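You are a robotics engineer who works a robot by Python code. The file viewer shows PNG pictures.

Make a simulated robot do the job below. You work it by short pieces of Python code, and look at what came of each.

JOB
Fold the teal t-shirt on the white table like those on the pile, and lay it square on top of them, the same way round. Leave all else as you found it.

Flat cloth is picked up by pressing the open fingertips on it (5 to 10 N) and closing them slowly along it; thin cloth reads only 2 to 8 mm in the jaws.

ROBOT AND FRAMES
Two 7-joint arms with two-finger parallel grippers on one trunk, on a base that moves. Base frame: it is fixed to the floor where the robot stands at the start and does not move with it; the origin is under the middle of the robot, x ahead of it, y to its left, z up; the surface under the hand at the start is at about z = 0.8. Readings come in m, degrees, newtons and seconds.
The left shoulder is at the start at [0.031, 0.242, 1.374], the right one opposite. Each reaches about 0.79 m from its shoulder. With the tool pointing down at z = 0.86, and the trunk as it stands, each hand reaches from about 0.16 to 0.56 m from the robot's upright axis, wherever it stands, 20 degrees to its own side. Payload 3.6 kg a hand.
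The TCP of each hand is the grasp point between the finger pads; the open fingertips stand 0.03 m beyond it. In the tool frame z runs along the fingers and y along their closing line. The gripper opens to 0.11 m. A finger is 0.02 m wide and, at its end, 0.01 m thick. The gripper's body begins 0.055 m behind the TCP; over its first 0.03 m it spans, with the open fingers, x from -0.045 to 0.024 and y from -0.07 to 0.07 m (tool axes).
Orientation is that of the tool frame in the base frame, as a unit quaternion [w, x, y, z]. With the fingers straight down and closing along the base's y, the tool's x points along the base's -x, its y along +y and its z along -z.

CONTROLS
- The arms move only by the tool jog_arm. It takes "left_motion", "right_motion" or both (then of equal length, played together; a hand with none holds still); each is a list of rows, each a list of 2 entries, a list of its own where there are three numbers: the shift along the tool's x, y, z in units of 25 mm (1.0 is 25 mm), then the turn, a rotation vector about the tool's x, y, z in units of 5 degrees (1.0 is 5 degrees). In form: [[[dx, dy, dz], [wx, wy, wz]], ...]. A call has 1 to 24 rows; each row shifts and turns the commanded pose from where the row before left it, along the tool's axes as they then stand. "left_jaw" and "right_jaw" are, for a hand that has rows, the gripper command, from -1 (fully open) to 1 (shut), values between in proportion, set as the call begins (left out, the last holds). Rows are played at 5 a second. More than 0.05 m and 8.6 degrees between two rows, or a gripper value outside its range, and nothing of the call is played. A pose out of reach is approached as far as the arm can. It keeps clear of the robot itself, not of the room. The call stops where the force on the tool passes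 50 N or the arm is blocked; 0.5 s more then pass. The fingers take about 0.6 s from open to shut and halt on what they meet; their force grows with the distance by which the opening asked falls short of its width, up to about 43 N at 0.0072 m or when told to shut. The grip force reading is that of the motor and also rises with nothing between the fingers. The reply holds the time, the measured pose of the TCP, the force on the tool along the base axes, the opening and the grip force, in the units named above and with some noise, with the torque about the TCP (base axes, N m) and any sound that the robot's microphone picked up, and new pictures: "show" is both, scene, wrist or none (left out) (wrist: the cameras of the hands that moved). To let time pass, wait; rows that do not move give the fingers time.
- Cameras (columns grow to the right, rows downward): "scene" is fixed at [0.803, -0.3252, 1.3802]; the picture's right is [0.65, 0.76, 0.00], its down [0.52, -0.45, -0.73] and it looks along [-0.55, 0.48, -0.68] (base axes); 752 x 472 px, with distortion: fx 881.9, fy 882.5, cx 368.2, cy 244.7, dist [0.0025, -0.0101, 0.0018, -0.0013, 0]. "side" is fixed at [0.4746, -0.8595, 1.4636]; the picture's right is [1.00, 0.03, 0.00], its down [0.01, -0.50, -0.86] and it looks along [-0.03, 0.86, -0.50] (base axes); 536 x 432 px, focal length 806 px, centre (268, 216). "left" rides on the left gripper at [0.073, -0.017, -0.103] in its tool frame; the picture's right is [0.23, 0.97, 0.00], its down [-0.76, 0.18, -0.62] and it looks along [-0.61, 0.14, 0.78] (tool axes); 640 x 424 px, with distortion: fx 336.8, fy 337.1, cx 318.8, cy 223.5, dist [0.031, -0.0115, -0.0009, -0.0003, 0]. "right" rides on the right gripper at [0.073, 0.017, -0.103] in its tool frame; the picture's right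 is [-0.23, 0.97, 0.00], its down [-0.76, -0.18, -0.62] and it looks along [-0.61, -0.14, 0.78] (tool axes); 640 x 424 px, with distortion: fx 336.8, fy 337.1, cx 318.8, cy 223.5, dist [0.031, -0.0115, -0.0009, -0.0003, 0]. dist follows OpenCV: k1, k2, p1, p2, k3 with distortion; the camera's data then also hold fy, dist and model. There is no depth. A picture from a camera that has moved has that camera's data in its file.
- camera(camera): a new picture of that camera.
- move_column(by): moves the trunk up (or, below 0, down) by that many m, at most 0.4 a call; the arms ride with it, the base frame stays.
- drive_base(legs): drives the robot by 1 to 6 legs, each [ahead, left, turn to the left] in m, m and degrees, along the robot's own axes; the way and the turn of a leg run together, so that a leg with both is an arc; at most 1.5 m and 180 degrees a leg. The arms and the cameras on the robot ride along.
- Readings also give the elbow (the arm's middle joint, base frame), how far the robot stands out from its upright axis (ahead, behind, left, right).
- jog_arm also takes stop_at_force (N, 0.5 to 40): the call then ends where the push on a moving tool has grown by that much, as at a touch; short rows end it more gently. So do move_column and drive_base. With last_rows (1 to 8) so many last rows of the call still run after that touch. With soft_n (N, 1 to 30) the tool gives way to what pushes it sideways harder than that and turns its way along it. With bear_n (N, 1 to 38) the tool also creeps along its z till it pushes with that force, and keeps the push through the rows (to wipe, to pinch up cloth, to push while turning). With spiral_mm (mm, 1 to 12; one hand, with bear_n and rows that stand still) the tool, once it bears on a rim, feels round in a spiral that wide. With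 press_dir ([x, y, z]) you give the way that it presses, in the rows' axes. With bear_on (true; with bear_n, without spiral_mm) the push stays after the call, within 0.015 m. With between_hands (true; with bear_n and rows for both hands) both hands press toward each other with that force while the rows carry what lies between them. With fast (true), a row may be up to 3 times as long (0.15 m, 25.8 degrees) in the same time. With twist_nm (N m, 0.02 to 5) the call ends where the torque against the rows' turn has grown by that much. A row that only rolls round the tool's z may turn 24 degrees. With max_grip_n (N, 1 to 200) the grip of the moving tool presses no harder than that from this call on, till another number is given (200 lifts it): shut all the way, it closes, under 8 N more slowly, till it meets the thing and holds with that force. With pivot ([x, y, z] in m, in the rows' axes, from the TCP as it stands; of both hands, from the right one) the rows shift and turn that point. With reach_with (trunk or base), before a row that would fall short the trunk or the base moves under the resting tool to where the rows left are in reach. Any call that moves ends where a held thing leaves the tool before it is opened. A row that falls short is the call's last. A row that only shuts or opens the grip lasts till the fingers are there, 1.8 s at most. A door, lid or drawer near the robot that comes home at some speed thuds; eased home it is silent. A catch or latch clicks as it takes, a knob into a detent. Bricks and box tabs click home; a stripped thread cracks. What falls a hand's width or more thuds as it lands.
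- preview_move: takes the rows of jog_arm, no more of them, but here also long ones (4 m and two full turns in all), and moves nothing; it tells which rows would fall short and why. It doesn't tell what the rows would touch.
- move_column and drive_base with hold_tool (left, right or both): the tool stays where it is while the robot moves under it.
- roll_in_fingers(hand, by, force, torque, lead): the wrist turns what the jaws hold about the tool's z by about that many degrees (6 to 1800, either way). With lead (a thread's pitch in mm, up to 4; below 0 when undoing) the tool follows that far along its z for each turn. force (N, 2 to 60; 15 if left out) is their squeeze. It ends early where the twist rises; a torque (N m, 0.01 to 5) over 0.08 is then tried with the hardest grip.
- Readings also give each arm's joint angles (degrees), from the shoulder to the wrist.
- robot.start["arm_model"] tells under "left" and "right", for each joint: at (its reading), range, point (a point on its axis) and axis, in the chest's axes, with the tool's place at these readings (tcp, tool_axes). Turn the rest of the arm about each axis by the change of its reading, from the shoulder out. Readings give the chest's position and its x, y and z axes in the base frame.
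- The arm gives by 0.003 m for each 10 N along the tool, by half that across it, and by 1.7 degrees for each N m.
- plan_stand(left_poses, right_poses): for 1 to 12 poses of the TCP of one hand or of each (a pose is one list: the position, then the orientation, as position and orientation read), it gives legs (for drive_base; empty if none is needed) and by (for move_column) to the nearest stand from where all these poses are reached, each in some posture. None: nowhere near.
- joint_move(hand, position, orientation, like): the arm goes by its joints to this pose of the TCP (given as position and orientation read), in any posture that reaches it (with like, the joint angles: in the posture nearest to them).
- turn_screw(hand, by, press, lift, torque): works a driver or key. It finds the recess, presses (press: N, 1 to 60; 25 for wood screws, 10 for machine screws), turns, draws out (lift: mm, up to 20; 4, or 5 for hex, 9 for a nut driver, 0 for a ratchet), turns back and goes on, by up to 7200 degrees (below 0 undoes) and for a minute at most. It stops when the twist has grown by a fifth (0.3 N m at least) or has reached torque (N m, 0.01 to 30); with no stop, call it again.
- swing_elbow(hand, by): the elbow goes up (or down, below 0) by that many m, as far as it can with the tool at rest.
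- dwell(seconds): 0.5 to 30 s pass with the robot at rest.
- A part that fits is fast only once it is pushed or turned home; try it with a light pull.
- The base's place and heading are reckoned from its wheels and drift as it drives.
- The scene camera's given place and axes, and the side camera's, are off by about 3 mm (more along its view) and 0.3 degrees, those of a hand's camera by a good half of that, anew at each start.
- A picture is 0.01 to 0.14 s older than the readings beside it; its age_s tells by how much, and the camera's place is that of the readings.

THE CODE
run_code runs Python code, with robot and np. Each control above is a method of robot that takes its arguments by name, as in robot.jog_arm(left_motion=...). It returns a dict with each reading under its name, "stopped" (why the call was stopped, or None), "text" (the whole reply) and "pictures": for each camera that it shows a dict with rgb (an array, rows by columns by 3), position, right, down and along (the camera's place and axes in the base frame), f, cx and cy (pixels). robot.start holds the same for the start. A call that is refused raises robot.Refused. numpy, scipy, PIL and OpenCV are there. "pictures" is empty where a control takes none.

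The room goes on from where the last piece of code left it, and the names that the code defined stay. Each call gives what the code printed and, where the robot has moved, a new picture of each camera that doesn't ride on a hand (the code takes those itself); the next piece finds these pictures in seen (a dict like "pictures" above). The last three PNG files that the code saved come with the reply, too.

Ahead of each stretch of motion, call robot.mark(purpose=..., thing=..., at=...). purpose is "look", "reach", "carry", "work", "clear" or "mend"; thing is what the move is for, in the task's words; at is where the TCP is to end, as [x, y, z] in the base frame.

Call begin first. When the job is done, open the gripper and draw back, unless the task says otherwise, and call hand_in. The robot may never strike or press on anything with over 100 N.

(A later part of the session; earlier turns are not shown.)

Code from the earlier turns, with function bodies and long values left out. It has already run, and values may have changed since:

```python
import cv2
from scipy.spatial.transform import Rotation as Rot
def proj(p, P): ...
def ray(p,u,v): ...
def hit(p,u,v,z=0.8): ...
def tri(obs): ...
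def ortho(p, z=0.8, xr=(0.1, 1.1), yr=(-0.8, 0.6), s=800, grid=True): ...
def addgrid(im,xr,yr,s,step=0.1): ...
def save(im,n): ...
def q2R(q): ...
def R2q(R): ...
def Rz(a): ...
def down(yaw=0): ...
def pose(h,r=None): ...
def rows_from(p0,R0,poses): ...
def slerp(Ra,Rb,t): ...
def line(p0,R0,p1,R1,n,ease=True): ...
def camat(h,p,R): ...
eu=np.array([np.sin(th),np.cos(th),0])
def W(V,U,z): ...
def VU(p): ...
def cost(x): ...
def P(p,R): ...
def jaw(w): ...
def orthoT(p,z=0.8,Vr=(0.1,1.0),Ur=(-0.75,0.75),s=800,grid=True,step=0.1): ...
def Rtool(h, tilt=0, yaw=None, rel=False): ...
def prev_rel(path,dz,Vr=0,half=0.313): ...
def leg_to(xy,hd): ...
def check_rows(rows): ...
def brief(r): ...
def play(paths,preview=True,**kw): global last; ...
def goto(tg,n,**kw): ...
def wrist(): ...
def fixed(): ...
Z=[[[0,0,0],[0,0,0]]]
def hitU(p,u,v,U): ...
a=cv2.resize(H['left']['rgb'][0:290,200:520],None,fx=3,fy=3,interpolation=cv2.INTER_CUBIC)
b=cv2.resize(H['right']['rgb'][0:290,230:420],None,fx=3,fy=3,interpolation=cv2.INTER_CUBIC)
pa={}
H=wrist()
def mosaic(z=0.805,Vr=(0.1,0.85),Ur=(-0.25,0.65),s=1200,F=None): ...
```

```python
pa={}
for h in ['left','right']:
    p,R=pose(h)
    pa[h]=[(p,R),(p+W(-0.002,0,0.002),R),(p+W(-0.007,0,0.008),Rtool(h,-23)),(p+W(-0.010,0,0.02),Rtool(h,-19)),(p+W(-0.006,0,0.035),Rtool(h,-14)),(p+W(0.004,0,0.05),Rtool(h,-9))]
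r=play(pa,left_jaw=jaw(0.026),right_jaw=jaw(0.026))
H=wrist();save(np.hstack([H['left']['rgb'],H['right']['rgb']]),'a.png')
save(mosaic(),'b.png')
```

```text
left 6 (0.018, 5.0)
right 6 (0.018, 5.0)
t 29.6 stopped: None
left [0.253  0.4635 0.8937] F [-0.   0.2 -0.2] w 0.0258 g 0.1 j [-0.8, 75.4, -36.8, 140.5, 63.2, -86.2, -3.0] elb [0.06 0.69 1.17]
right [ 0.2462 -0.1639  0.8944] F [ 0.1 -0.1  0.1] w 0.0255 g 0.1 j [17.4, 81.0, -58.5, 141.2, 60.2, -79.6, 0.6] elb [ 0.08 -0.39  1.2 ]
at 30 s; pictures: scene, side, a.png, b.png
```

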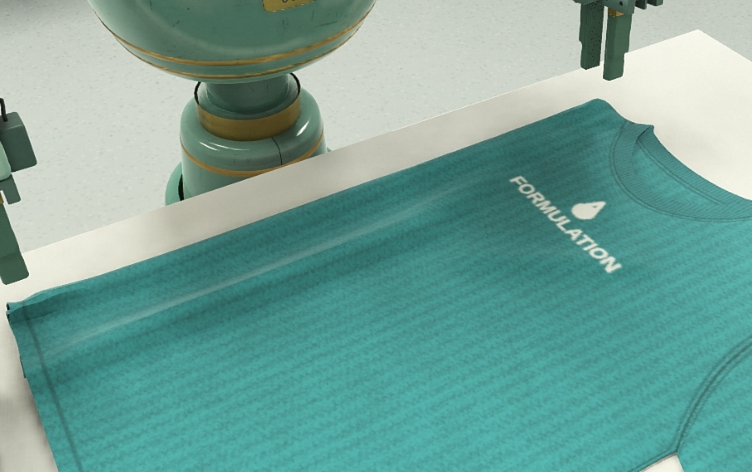

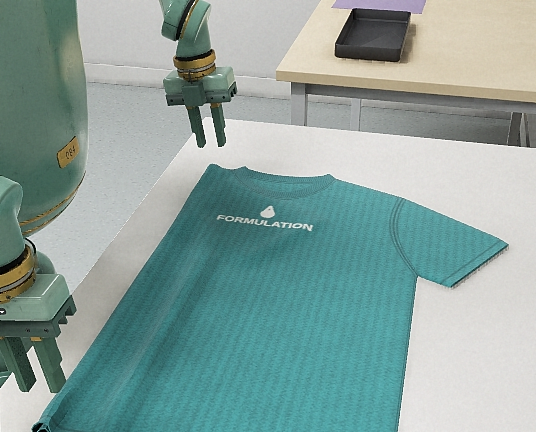

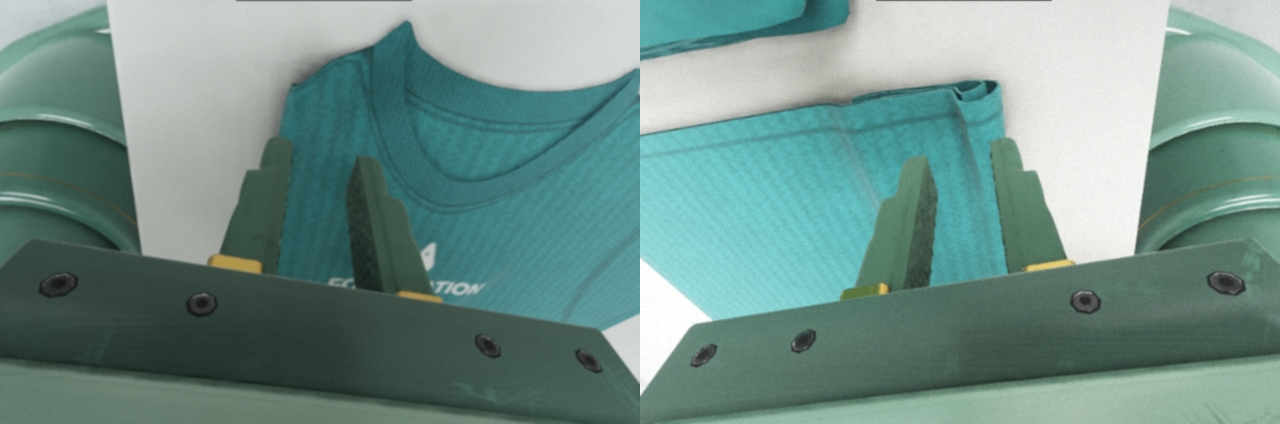

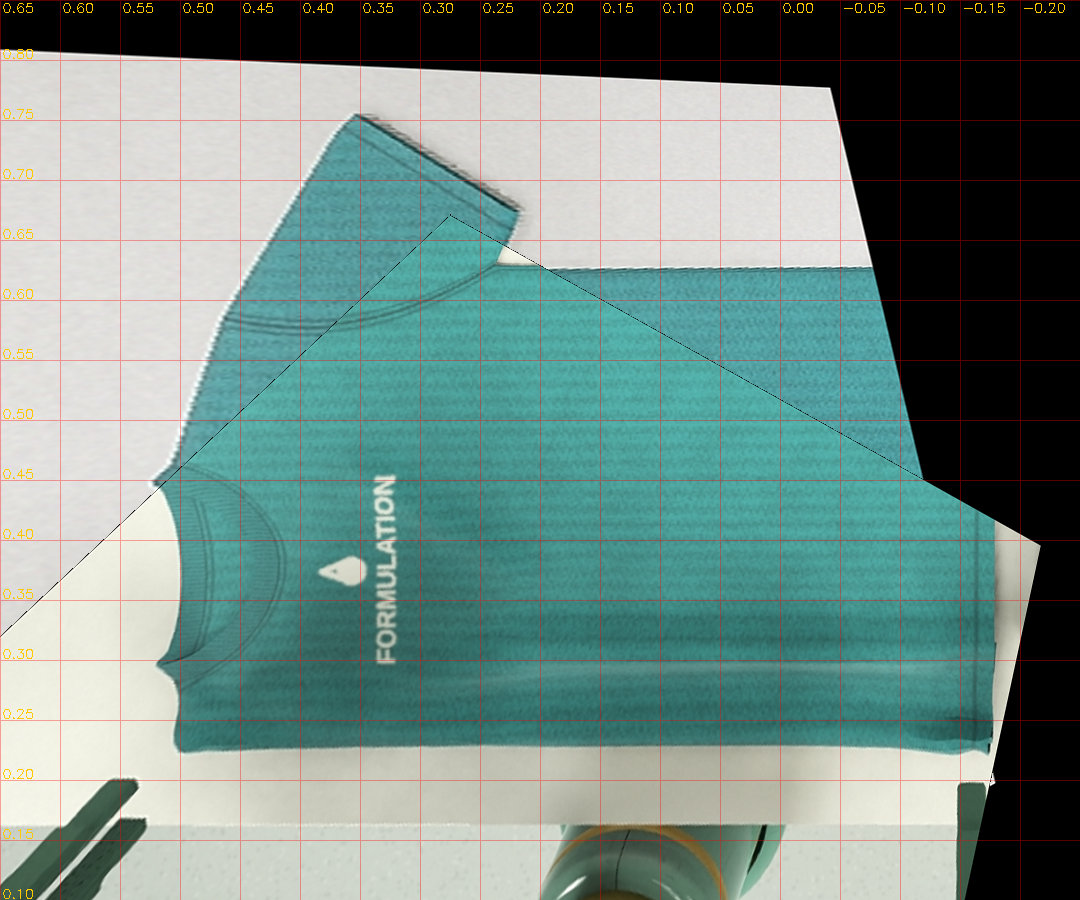

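```python
F=fixed()
a=cv2.resize(H['right']['rgb'][50:190,180:400],None,fx=5,fy=5,interpolation=cv2.INTER_CUBIC)
save(a,'a.png')
b=cv2.resize(F['scene']['rgb'][270:410,0:160],None,fx=5,fy=5,interpolation=cv2.INTER_CUBIC)
c=cv2.resize(F['side']['rgb'][292:432,10:150],None,fx=5,fy=5,interpolation=cv2.INTER_CUBIC)
save(np.hstack([b,c]),'b.png')
X,e=tri([(F['scene'],588,209),(F['side'],267,212)]);print(VU(X),e)
X,e=tri([(F['scene'],512,180),(F['side'],218,218)]);print(VU(X),e)
save(np.hstack([orthoT(H['left'],0.81,(0.15,0.7),(0.2,0.6),1200,step=0.05),orthoT(H['right'],0.81,(0.15,0.7),(-0.3,0.1),1200,step=0.05)]),'c.png')
```

```text
[0.3742481  0.36317841 0.80526005] [array([ 0. , -0.3]), array([0.1, 0.2])]
[0.30345475 0.32065655 0.80889755] [array([0., 0.]), array([0., 0.])]
at 30 s; pictures: a.png, b.png, c.png
```

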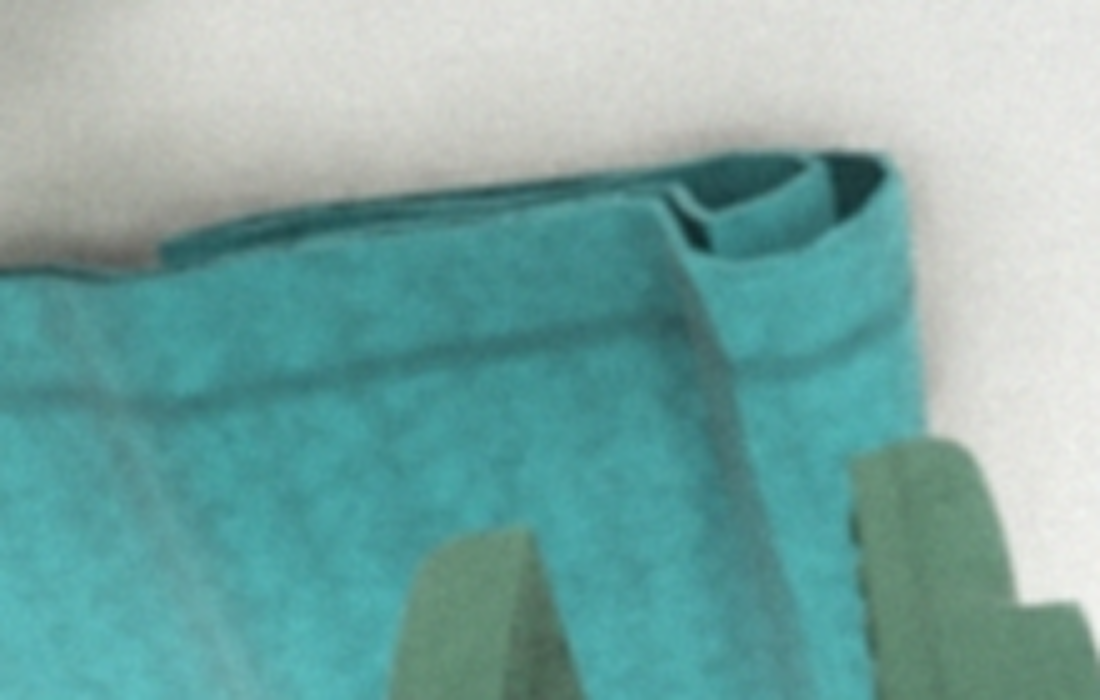

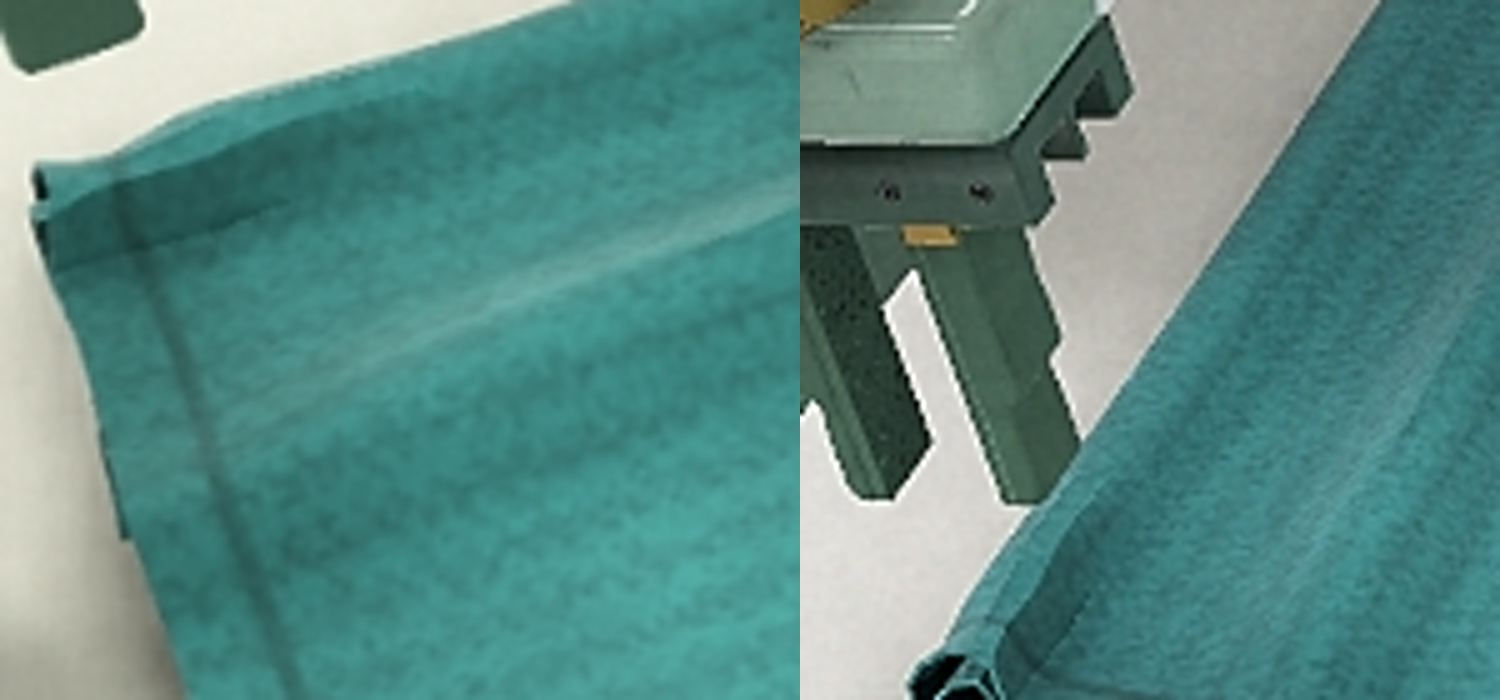

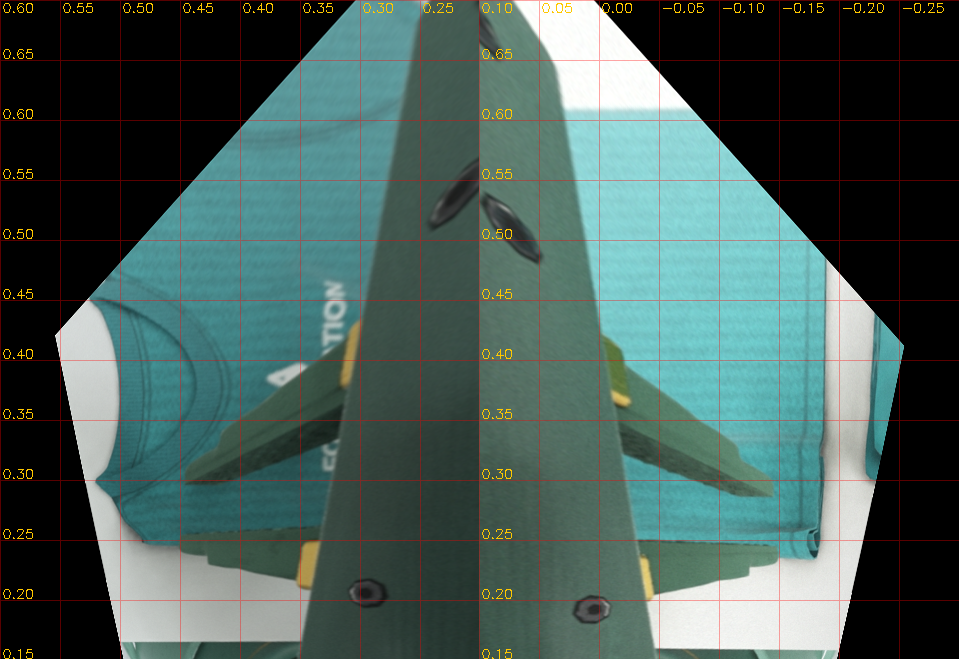

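```python
robot.mark(purpose='reach',thing='teal t-shirt, far fold line at shoulder and hem',at=[float(x) for x in W(0.527,0.462,0.833)])
r=goto({'left':(W(0.527,0.462,0.875),Rtool('left')),'right':(W(0.522,-0.164,0.875),Rtool('right'))},9,left_jaw=jaw(0.05),right_jaw=jaw(0.05))
H=wrist();save(np.hstack([H['left']['rgb'],H['right']['rgb']]),'a.png')
save(np.hstack([orthoT(H['left'],0.804,(0.3,0.72),(0.3,0.58),2000,step=0.05),orthoT(H['right'],0.804,(0.3,0.72),(-0.26,0.02),2000,step=0.05)]),'c.png')
def prevpath(paths):
    m={h+'_motion':rows_from(*pose(h),ps) for h,ps in paths.items()}
    return robot.preview_move(**m)['text']
for Vend,t in [(0.52,22),(0.52,15),(0.53,15)]:
    path=[(0.525,0.833,0),(0.49,0.92,0),(0.42,1.0,0),(0.295,1.065,0),(0.41,0.955,t/2),(Vend,0.845,t),(Vend+0.01,0.865,t-6)]
    print(Vend,t,prevpath({h:[(W(V+dv,U,z),Rtool(h,tt)) for V,z,tt in path] for h,U,dv in [('left',0.464,0.003),('right',-0.165,-0.003)]}))
```

```text
left 9 (0.039, 1.4)
right 9 (0.039, 1.3)
t 32.1 stopped: None
left [0.5269 0.4622 0.8743] F [ 0.  -0.2  0. ] w 0.0499 g 0.1 j [47.7, 33.0, -42.5, 71.4, 85.7, -111.6, -32.5] elb [0.25 0.55 1.08]
right [ 0.5219 -0.1639  0.8749] F [ 0.  -0.2  0. ] w 0.0496 g 0.1 j [52.6, 38.9, -55.0, 73.8, 90.6, -103.7, -31.2] elb [ 0.25 -0.27  1.1 ]
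0.52 22 every row is in reach
0.52 15 every row is in reach
0.53 15 every row is in reach
at 32 s; pictures: scene, side, a.png, c.png
```

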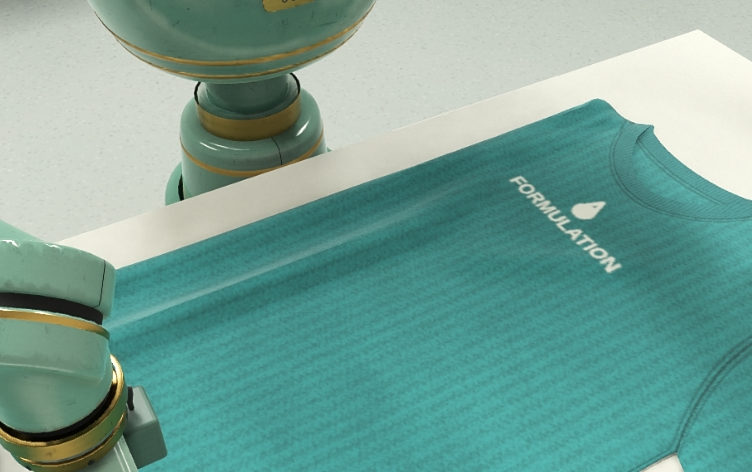

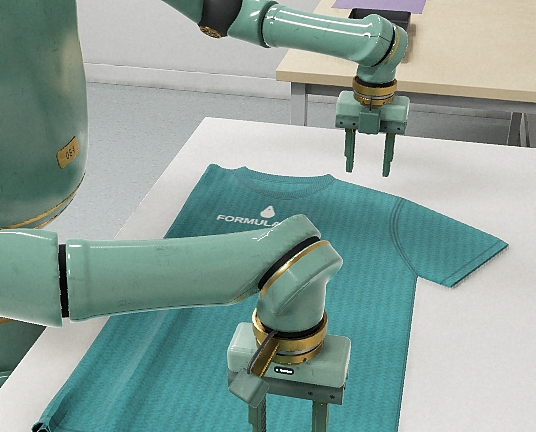

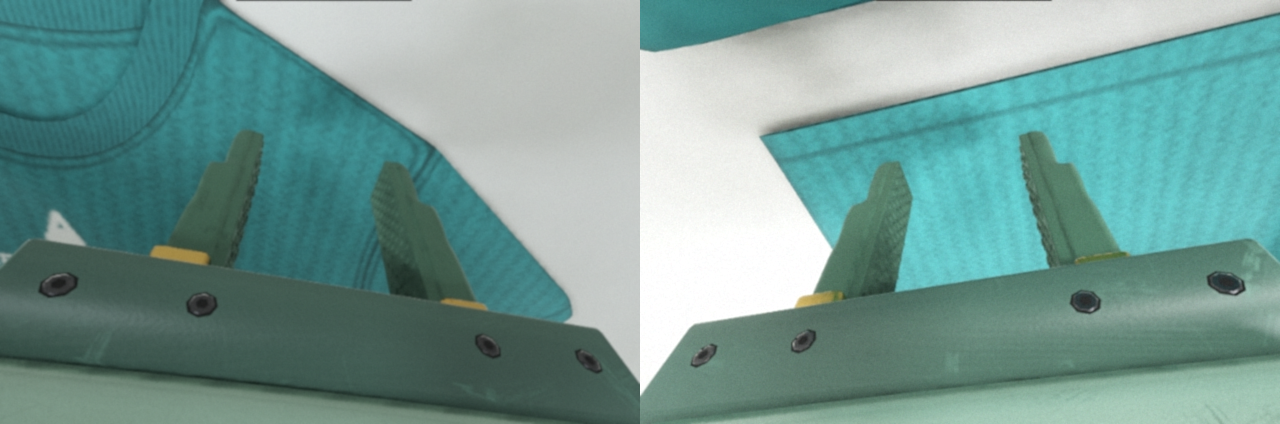

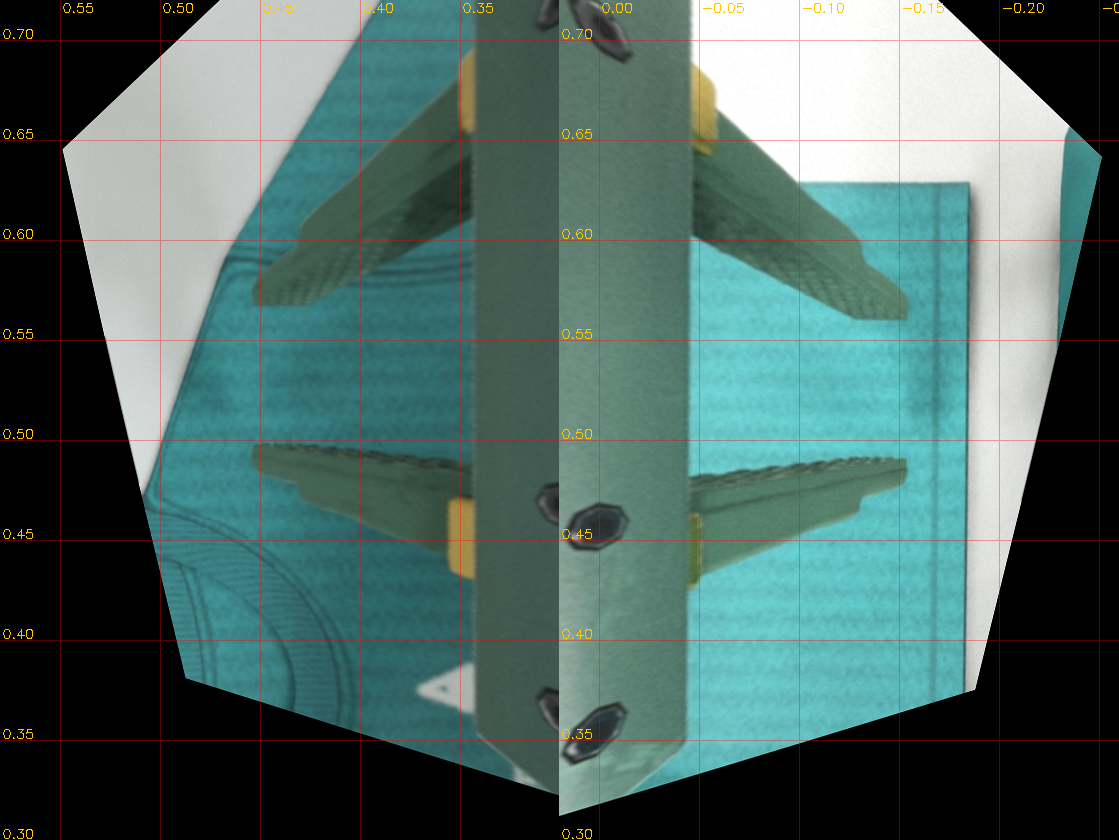

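```python
r=goto({'left':(W(0.529,0.461,0.839),Rtool('left')),'right':(W(0.522,-0.162,0.839),Rtool('right'))},4)
last=robot.jog_arm(left_motion=Z*6,right_motion=Z*6,bear_n=7);brief(last)
robot.mark(purpose='work',thing='teal t-shirt, pinch the far fold line',at=[float(x) for x in W(0.529,0.461,0.833)])
last=robot.jog_arm(left_motion=Z*6,right_motion=Z*6,bear_n=7,left_jaw=1,right_jaw=1,max_grip_n=7.5);brief(last)
H=wrist();save(np.hstack([H['left']['rgb'],H['right']['rgb']]),'a.png')
```

```text
left 4 (0.011, 0.1)
right 4 (0.011, 0.1)
t 33.3 stopped: None
left [0.5293 0.462  0.8388] F [-0.3 -0.5  0. ] w 0.0499 g 0.0 j [46.6, 30.3, -43.2, 65.2, 79.7, -104.5, -38.2] elb [0.25 0.53 1.07]
right [ 0.5223 -0.1618  0.8392] F [ 0.1 -0.1  0.2] w 0.0496 g 0.0 j [50.5, 36.0, -55.3, 68.3, 85.9, -97.9, -36.4] elb [ 0.25 -0.25  1.09]
t 34.6 stopped: None
left [0.5296 0.4615 0.8326] F [ 0.8 -0.2  7.1] w 0.0499 g 0.2 j [46.4, 29.7, -43.3, 63.7, 78.7, -102.8, -39.6] elb [0.25 0.53 1.07]
right [ 0.5224 -0.1616  0.834 ] F [-1.2 -0.6  6.3] w 0.0496 g 0.2 j [50.3, 35.3, -55.3, 66.8, 85.1, -96.9, -37.4] elb [ 0.25 -0.25  1.09]
t 39.2 stopped: None
left [0.5295 0.4612 0.8327] F [-0.8 -1.5  7.1] w 0.0038 g 18.7 j [46.2, 29.9, -43.1, 64.2, 78.6, -102.5, -39.6] elb [0.25 0.53 1.07]
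right [ 0.522  -0.1616  0.834 ] F [-0.9  1.2  6.1] w 0.0049 g 5.7 j [50.1, 35.5, -55.1, 67.1, 85.2, -96.7, -37.5] elb [ 0.25 -0.25  1.09]
at 39 s; pictures: scene, side, a.png
```

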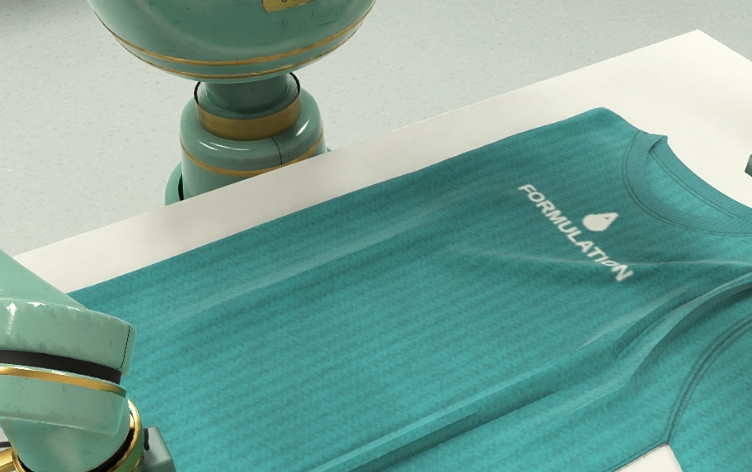

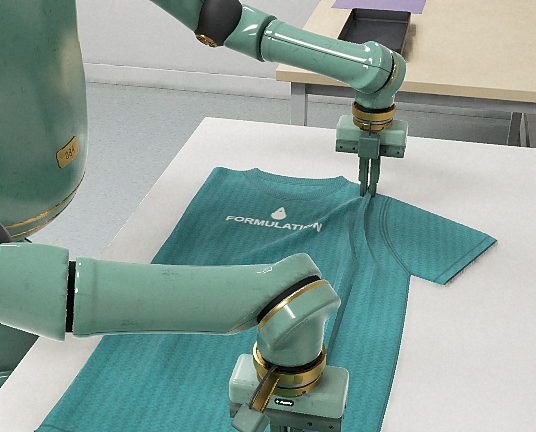

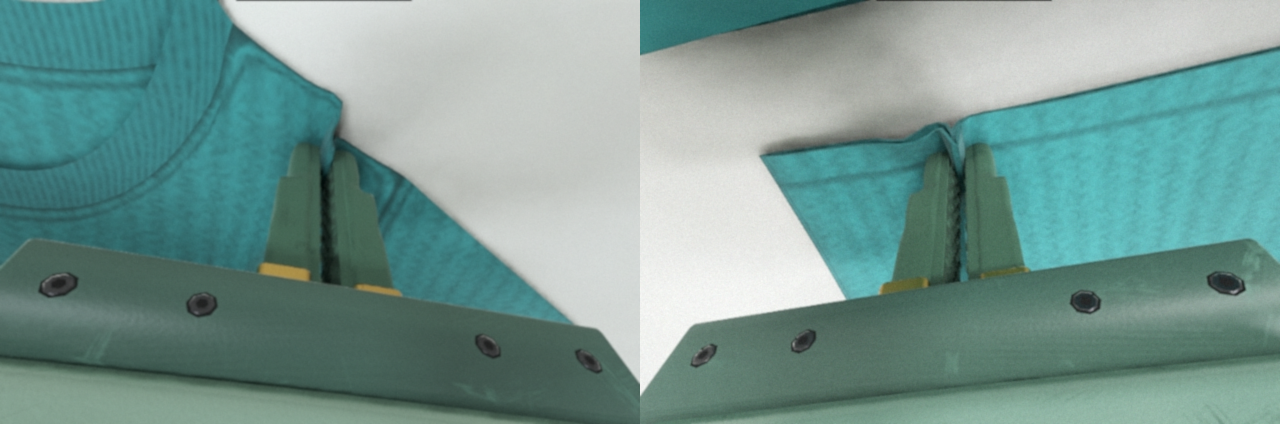

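```python
from scipy.interpolate import CubicSpline
def curve(pts,n,ease=True):
    pts=np.array(pts,float); d=np.r_[0,np.cumsum(np.linalg.norm(np.diff(pts[:,:3],axis=0),axis=1))]; d/=d[-1]
    cs=CubicSpline(d,pts,bc_type='natural'); t=np.arange(1,n+1)/n
    if ease: t=0.5*t+0.5*(0.5-0.5*np.cos(np.pi*t))
    return cs(t)
robot.mark(purpose='work',thing='teal t-shirt, lift the far side to fold it under',at=[float(x) for x in W(0.30,0.463,1.066)])
pa={}
for h,U,dv in [('left',0.4625,0.0035),('right',-0.1635,-0.0035)]:
    p,R=pose(h)
    c=curve([list(VU(p))+[0],[0.478+dv,U,0.92,0],[0.405+dv,U,1.0,0],[0.297+dv,U,1.066,0]],17)
    pa[h]=[(p,R)]+[(W(*x[:3]),Rtool(h,x[3])) for x in c]
r=play(pa,left_jaw=1,right_jaw=1,max_grip_n=30)
H=wrist();save(np.hstack([H['left']['rgb'],H['right']['rgb']]),'a.png')
```

```text
left 18 (0.025, 0.5)
right 18 (0.025, 0.3)
t 43.3 stopped: None
left [0.3016 0.4614 1.0644] F [-0.1 -0.9 -0.5] w 0.0035 g 25.0 j [51.0, 76.1, -44.2, 140.1, 129.0, -123.6, 12.8] elb [0.13 0.69 1.21]
right [ 0.2945 -0.1625  1.0641] F [ 0.   0.8 -0.3] w 0.0035 g 26.7 j [59.8, 80.5, -54.7, 141.6, 126.0, -116.6, 8.2] elb [ 0.12 -0.39  1.23]
at 44 s; pictures: scene, side, a.png
```

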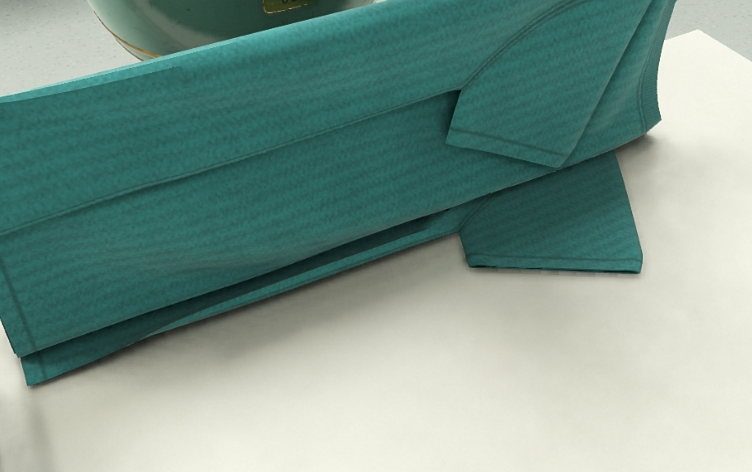

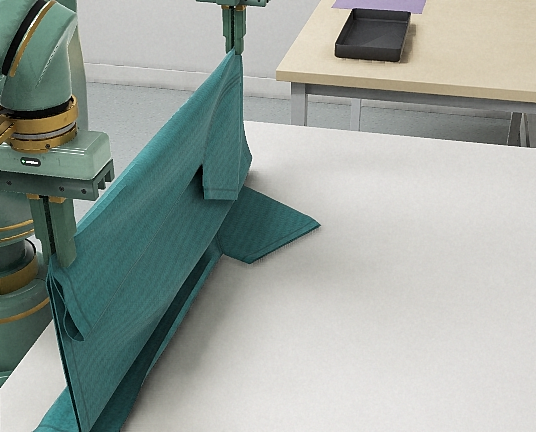

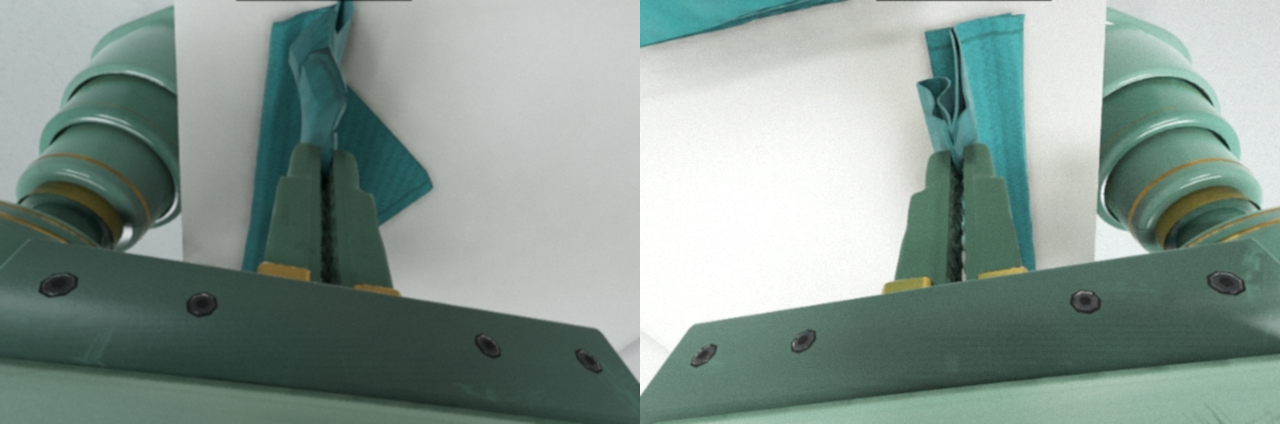

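```python
F=fixed()
for n,uv in [('sleeve tip',(642,271)),('armpit',(458,235)),('hem corner',(29,385)),('mid',(250,303))]:
    print(n,np.round(VU(hit(F['scene'],*uv,0.803)),3))
X,e=tri([(F['scene'],560,168),(F['side'],237,199)]);print('far sleeve tip',VU(X),e)
for h,uv in [('left',(272,25)),('left',(245,265)),('right',(1024-640,15)),('right',(1031-640,265)),('right',(926-640,31))]:
    print(h,uv,np.round(VU(hit(H[h],*uv,0.808)),3))
```

```text
sleeve tip [0.467 0.352 0.803]
armpit [0.342 0.229 0.803]
hem corner [ 0.323 -0.178  0.803]
mid [0.326 0.017 0.803]
far sleeve tip [0.32342774 0.36486216 0.82196274] [array([ 0. , -0.4]), array([0.2, 0.2])]
left (272, 25) [0.254 0.475 0.808]
left (245, 265) [0.259 0.156 0.808]
right (384, 15) [ 0.23  -0.178  0.808]
right (391, 265) [0.253 0.145 0.808]
right (286, 31) [ 0.32  -0.186  0.808]
at 45 s; pictures: none, as the robot has not moved
```

```python
robot.mark(purpose='work',thing='teal t-shirt, lay the far side under',at=[float(x) for x in W(0.536,0.462,0.846)])
pa={}
for h,V,U in [('left',0.536,0.4615),('right',0.519,-0.1635)]:
    p,R=pose(h); pa[h]=line(p,R,W(V,U,0.846),Rtool(h,19),20)
r=play(pa)
H=wrist();save(np.hstack([H['left']['rgb'],H['right']['rgb']]),'a.png')
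save(mosaic(0.812,(0.15,0.65)),'b.png')
```

```text
left 20 (0.021, 1.2)
right 20 (0.02, 1.2)
t 49.7 stopped: None
left [0.5362 0.4617 0.8455] F [-0.8 -1.1 -0.4] w 0.0035 g 24.8 j [64.6, 14.6, -49.4, 22.2, 88.3, -113.6, -50.1] elb [0.33 0.45 1.12]
right [ 0.5191 -0.1644  0.8456] F [-0.3  0.9  0.2] w 0.0035 g 25.7 j [61.3, 24.5, -60.3, 40.3, 101.8, -115.2, -40.3] elb [ 0.31 -0.2   1.11]
at 50 s; pictures: scene, side, a.png, b.png
```

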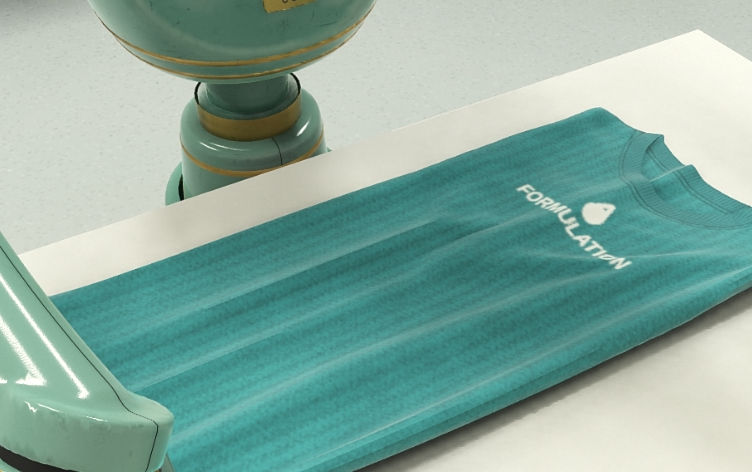

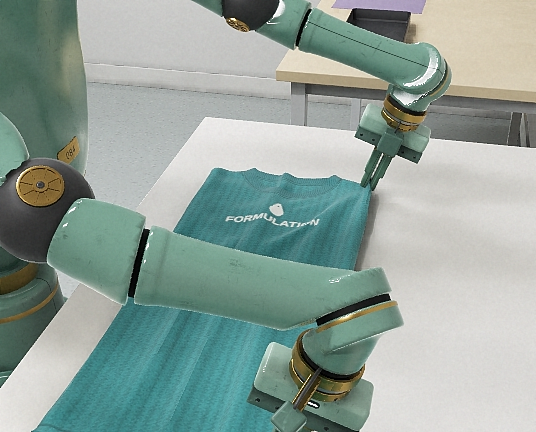

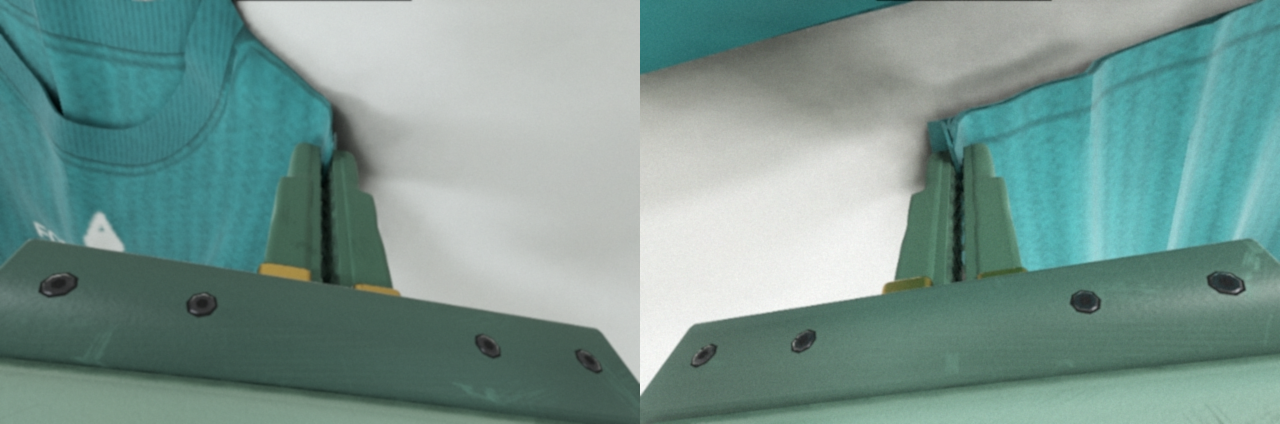

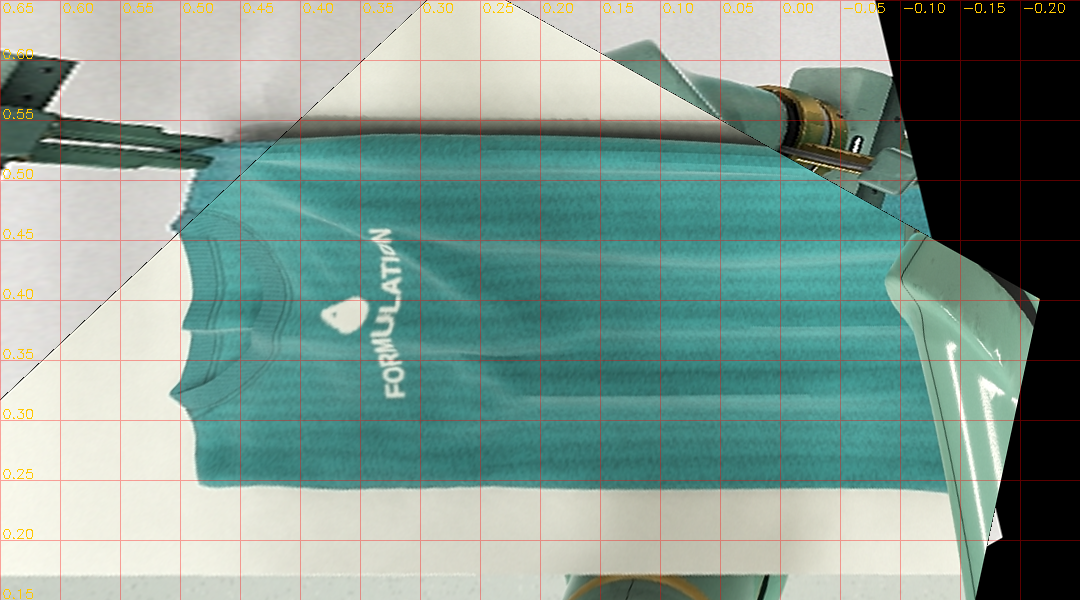

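```python
F=fixed()
a=cv2.resize(F['scene']['rgb'][90:340,480:752],None,fx=4,fy=4,interpolation=cv2.INTER_CUBIC);save(a,'a.png')
b=cv2.resize(F['side']['rgb'][150:290,160:400],None,fx=5,fy=5,interpolation=cv2.INTER_CUBIC);save(b,'b.png')
for n,s,d in [('F',(519,189),(227,219)),('N',(627,266),(317,223)),('logo',(597,213),(277,210)),('tip1',(663,135),(254,168)),('corner',(598,108),(214,168))]:
    X,e=tri([(F['scene'],*s),(F['side'],*d)]);print(n,np.round(VU(X),3),e)
```

```text
F [0.32  0.317 0.811] [array([ 0. , -0.5]), array([0.2, 0.3])]
N [0.462 0.335 0.813] [array([0. , 0.1]), array([-0. , -0.1])]
logo [0.392 0.358 0.815] [array([0. , 0.2]), array([-0. , -0.1])]
tip1 [0.312 0.523 0.8  ] [array([-0.,  0.]), array([ 0., -0.])]
corner [0.25  0.478 0.814] [array([ 0. , -0.3]), array([0.1, 0.2])]
at 50 s; pictures: a.png, b.png
```

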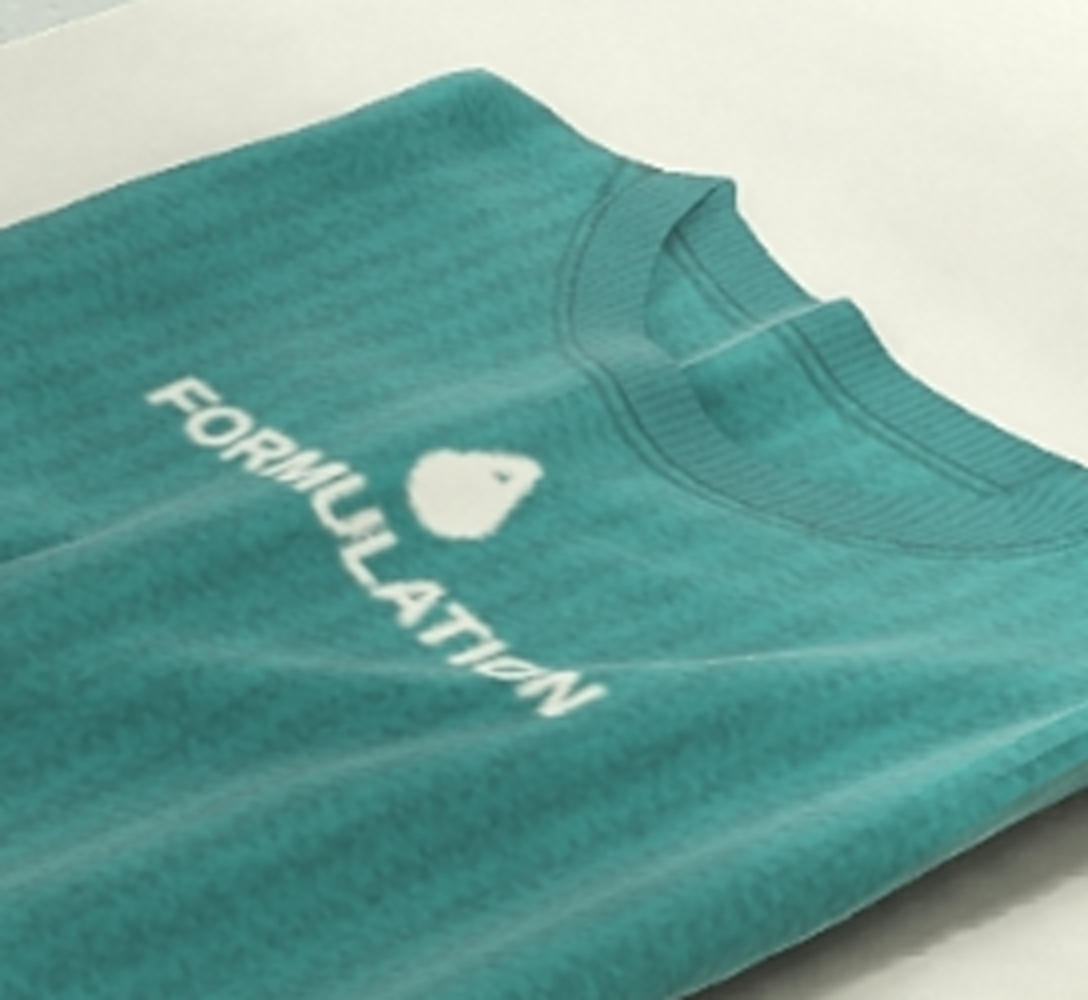

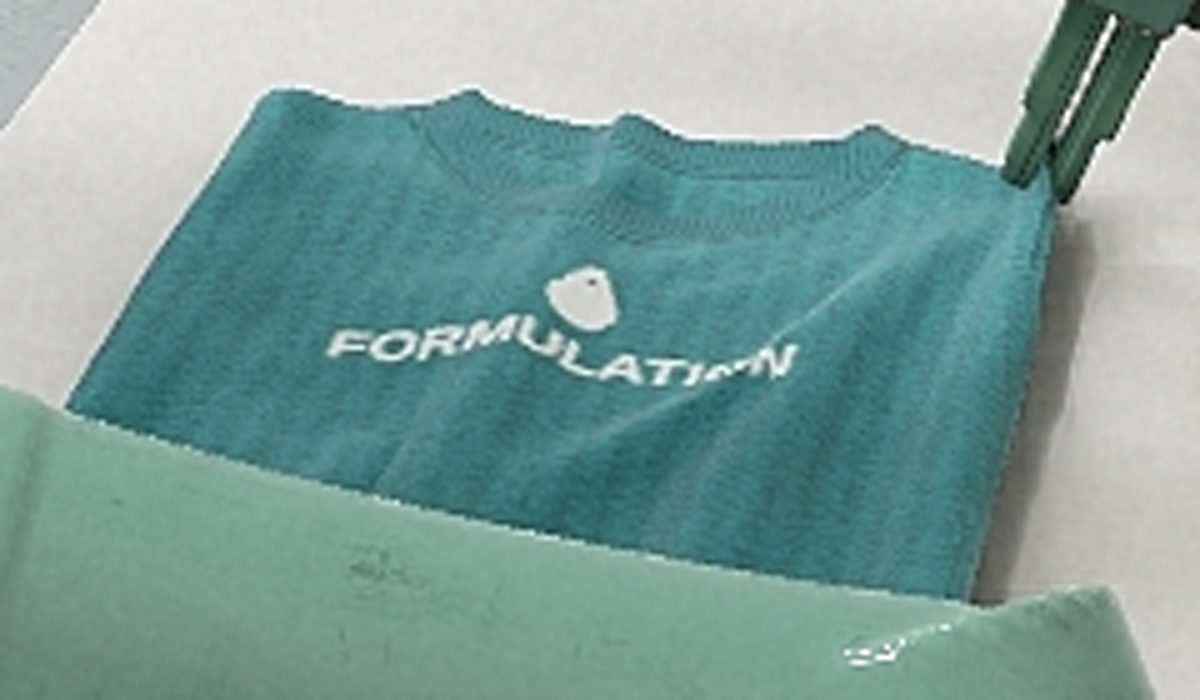

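```python
robot.mark(purpose='work',thing='teal t-shirt, smooth the far fold',at=[float(x) for x in W(0.542,0.462,0.844)])
r=goto({'left':(W(0.542,0.4615,0.844),Rtool('left',15)),'right':(W(0.526,-0.1635,0.844),Rtool('right',16))},3)
if r:
    robot.mark(purpose='clear',thing='teal t-shirt',at=[float(x) for x in W(0.535,0.462,0.895)])
    pa={}
    for h in ['left','right']:
        p,R=pose(h)
        pa[h]=[(p,R),(p+W(0.001,0,0.002),R),(p+W(0.004,0,0.008),Rtool(h,14)),(p+W(0.006,0,0.02),Rtool(h,11)),(p+W(0.003,0,0.035),Rtool(h,7)),(p+W(-0.006,0,0.05),Rtool(h,3))]
    r=play(pa,left_jaw=jaw(0.026),right_jaw=jaw(0.026))
H=wrist();save(np.hstack([H['left']['rgb'],H['right']['rgb']]),'a.png')
save(mosaic(0.812,(0.15,0.65)),'b.png')
```

```text
left 3 (0.002, 1.7)
right 3 (0.003, 1.1)
t 51.0 stopped: None
left [0.542  0.461  0.8443] F [-0.6 -0.8 -0.4] w 0.0035 g 24.3 j [61.0, 18.8, -48.9, 33.3, 88.1, -112.4, -46.2] elb [0.31 0.47 1.11]
right [ 0.5265 -0.1631  0.8444] F [-0.4  0.5  0.3] w 0.0035 g 26.5 j [61.2, 24.6, -60.2, 41.0, 99.6, -112.3, -41.5] elb [ 0.3  -0.2   1.11]
left 6 (0.017, 4.0)
right 6 (0.017, 4.0)
t 53.7 stopped: None
left [0.5361 0.4611 0.8951] F [-0.2 -0.  -0.1] w 0.0264 g 0.0 j [53.3, 32.5, -46.2, 67.7, 91.8, -116.1, -30.6] elb [0.27 0.54 1.1 ]
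right [ 0.5193 -0.1632  0.8941] F [-0.1 -0.1  0.1] w 0.0255 g 0.0 j [56.4, 39.9, -58.2, 74.2, 97.1, -107.9, -28.8] elb [ 0.26 -0.27  1.12]
at 54 s; pictures: scene, side, a.png, b.png
```

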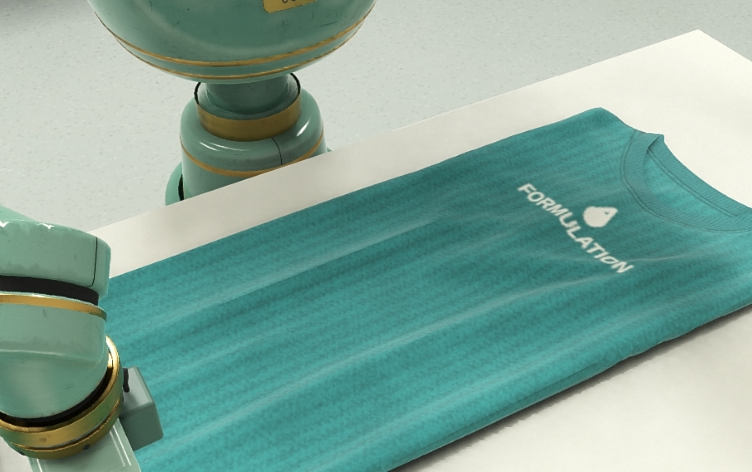

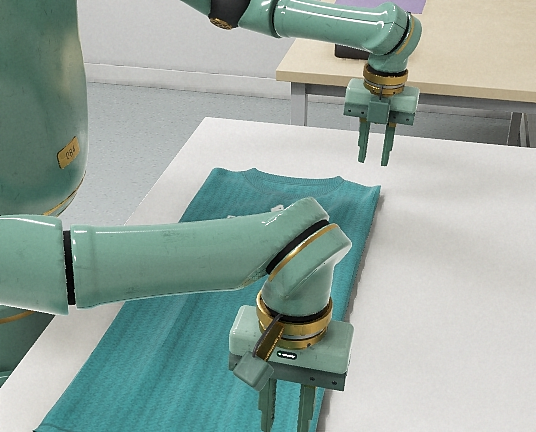

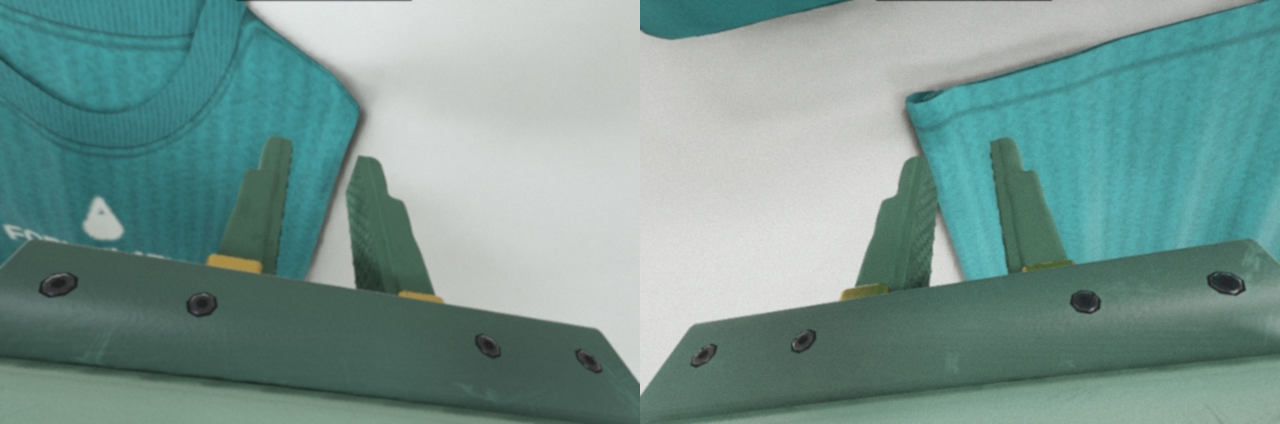

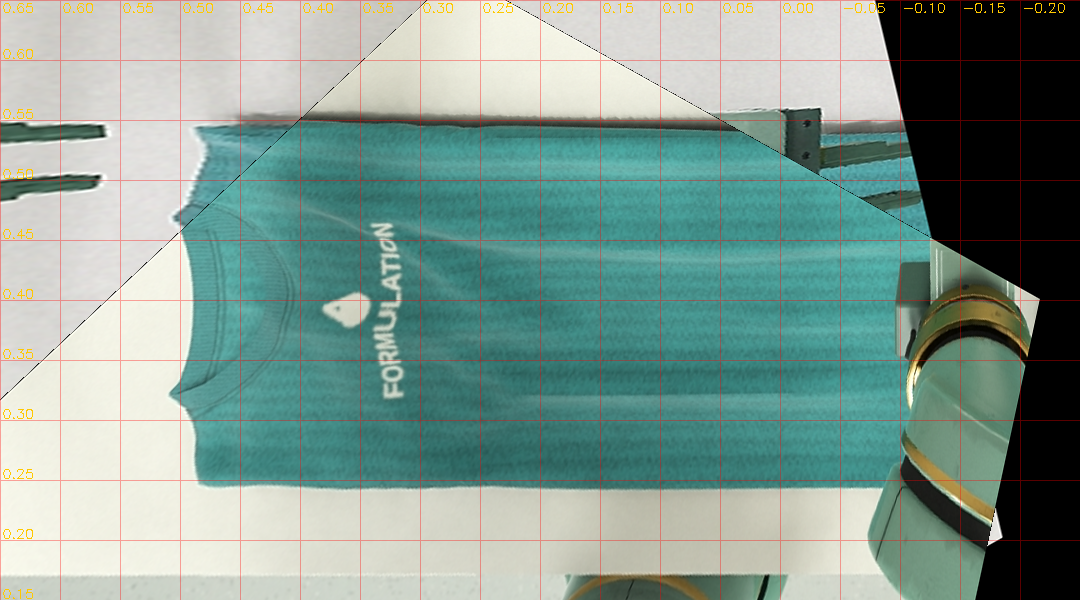

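```python
UL=0.152
def Rt(yaw,tilt=0): return Rz(-11.7)*Rot.from_euler('y',tilt,degrees=True)*down(yaw)
def mid_path(dz=0,dU=0):
    L=[];Rr=[]
    L+= [(W(0.40,0.32,0.90),Rt(-45)),(W(0.275,UL,0.88),Rt(0)),(W(0.275,UL,0.838),Rt(0))]
    Rr+=[(W(0.52,0.0,0.90),Rt(135)),(W(0.513,UL,0.88),Rt(179.9)),(W(0.513,UL,0.838),Rt(179.9))]
    for z in [0.95,1.05,1.12,1.24]:
        L.append((W(0.275,UL,z),Rt(0)));Rr.append((W(0.513,UL,z),Rt(179.9)))
    return {'left':L,'right':Rr}
print(prevpath(mid_path()))
for cz in [0,0.11,0.2]:
    L=[(W(0.40,0.32,0.90),Rt(-45))];Rr=[(W(0.52,0.0,0.90),Rt(135))]
    def add(c,a,z,t=0):
        d=0.119*np.array([np.cos(np.radians(a)),np.sin(np.radians(a))])
        L.append((W(c-d[0],UL-d[1],z-cz),Rt(a,t)));Rr.append((W(c+d[0],UL+d[1],z-cz),Rt(180+a,t)))
    add(0.394,0,1.05+cz);add(0.394,0,1.25);add(0.43,-30,1.25);add(0.47,-60,1.25,-10);add(0.52,-90,1.25,-20);add(0.645,-90,1.22,-35);add(0.47,-90,1.05,-32);add(0.295,-90,0.875,-30);add(0.285,-90,0.92,-20)
    print(cz,prevpath({'left':L,'right':Rr}))
```

```text
left hand would fall short: row 4, 5, 6, 7 (row 4: the arm would meet the robot's body; short by 0.009 m and 0.0 degrees; another posture of the arm reaches the last pose; with reach_with the robot looks for a place from which the rows are in reach)
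0 left hand would fall short: row 2, 3, 4 (row 2: the arm would meet the robot's body; short by 0.038 m and 7.0 degrees; another posture of the arm reaches the last pose; with reach_with the robot looks for a place from which the rows are in reach)
0.11 left hand would fall short: row 2, 3 (row 2: the arm would meet the robot's body; short by 0.038 m and 7.0 degrees; another posture of the arm reaches the last pose; with reach_with the robot looks for a place from which the rows are in reach)
0.2 left hand would fall short: row 2, 3, 4 (row 2: the arm would meet the robot's body; short by 0.038 m and 7.0 degrees; another posture of the arm reaches the last pose; with reach_with the robot looks for a place from which the rows are in reach)
at 54 s; pictures: scene, side
```

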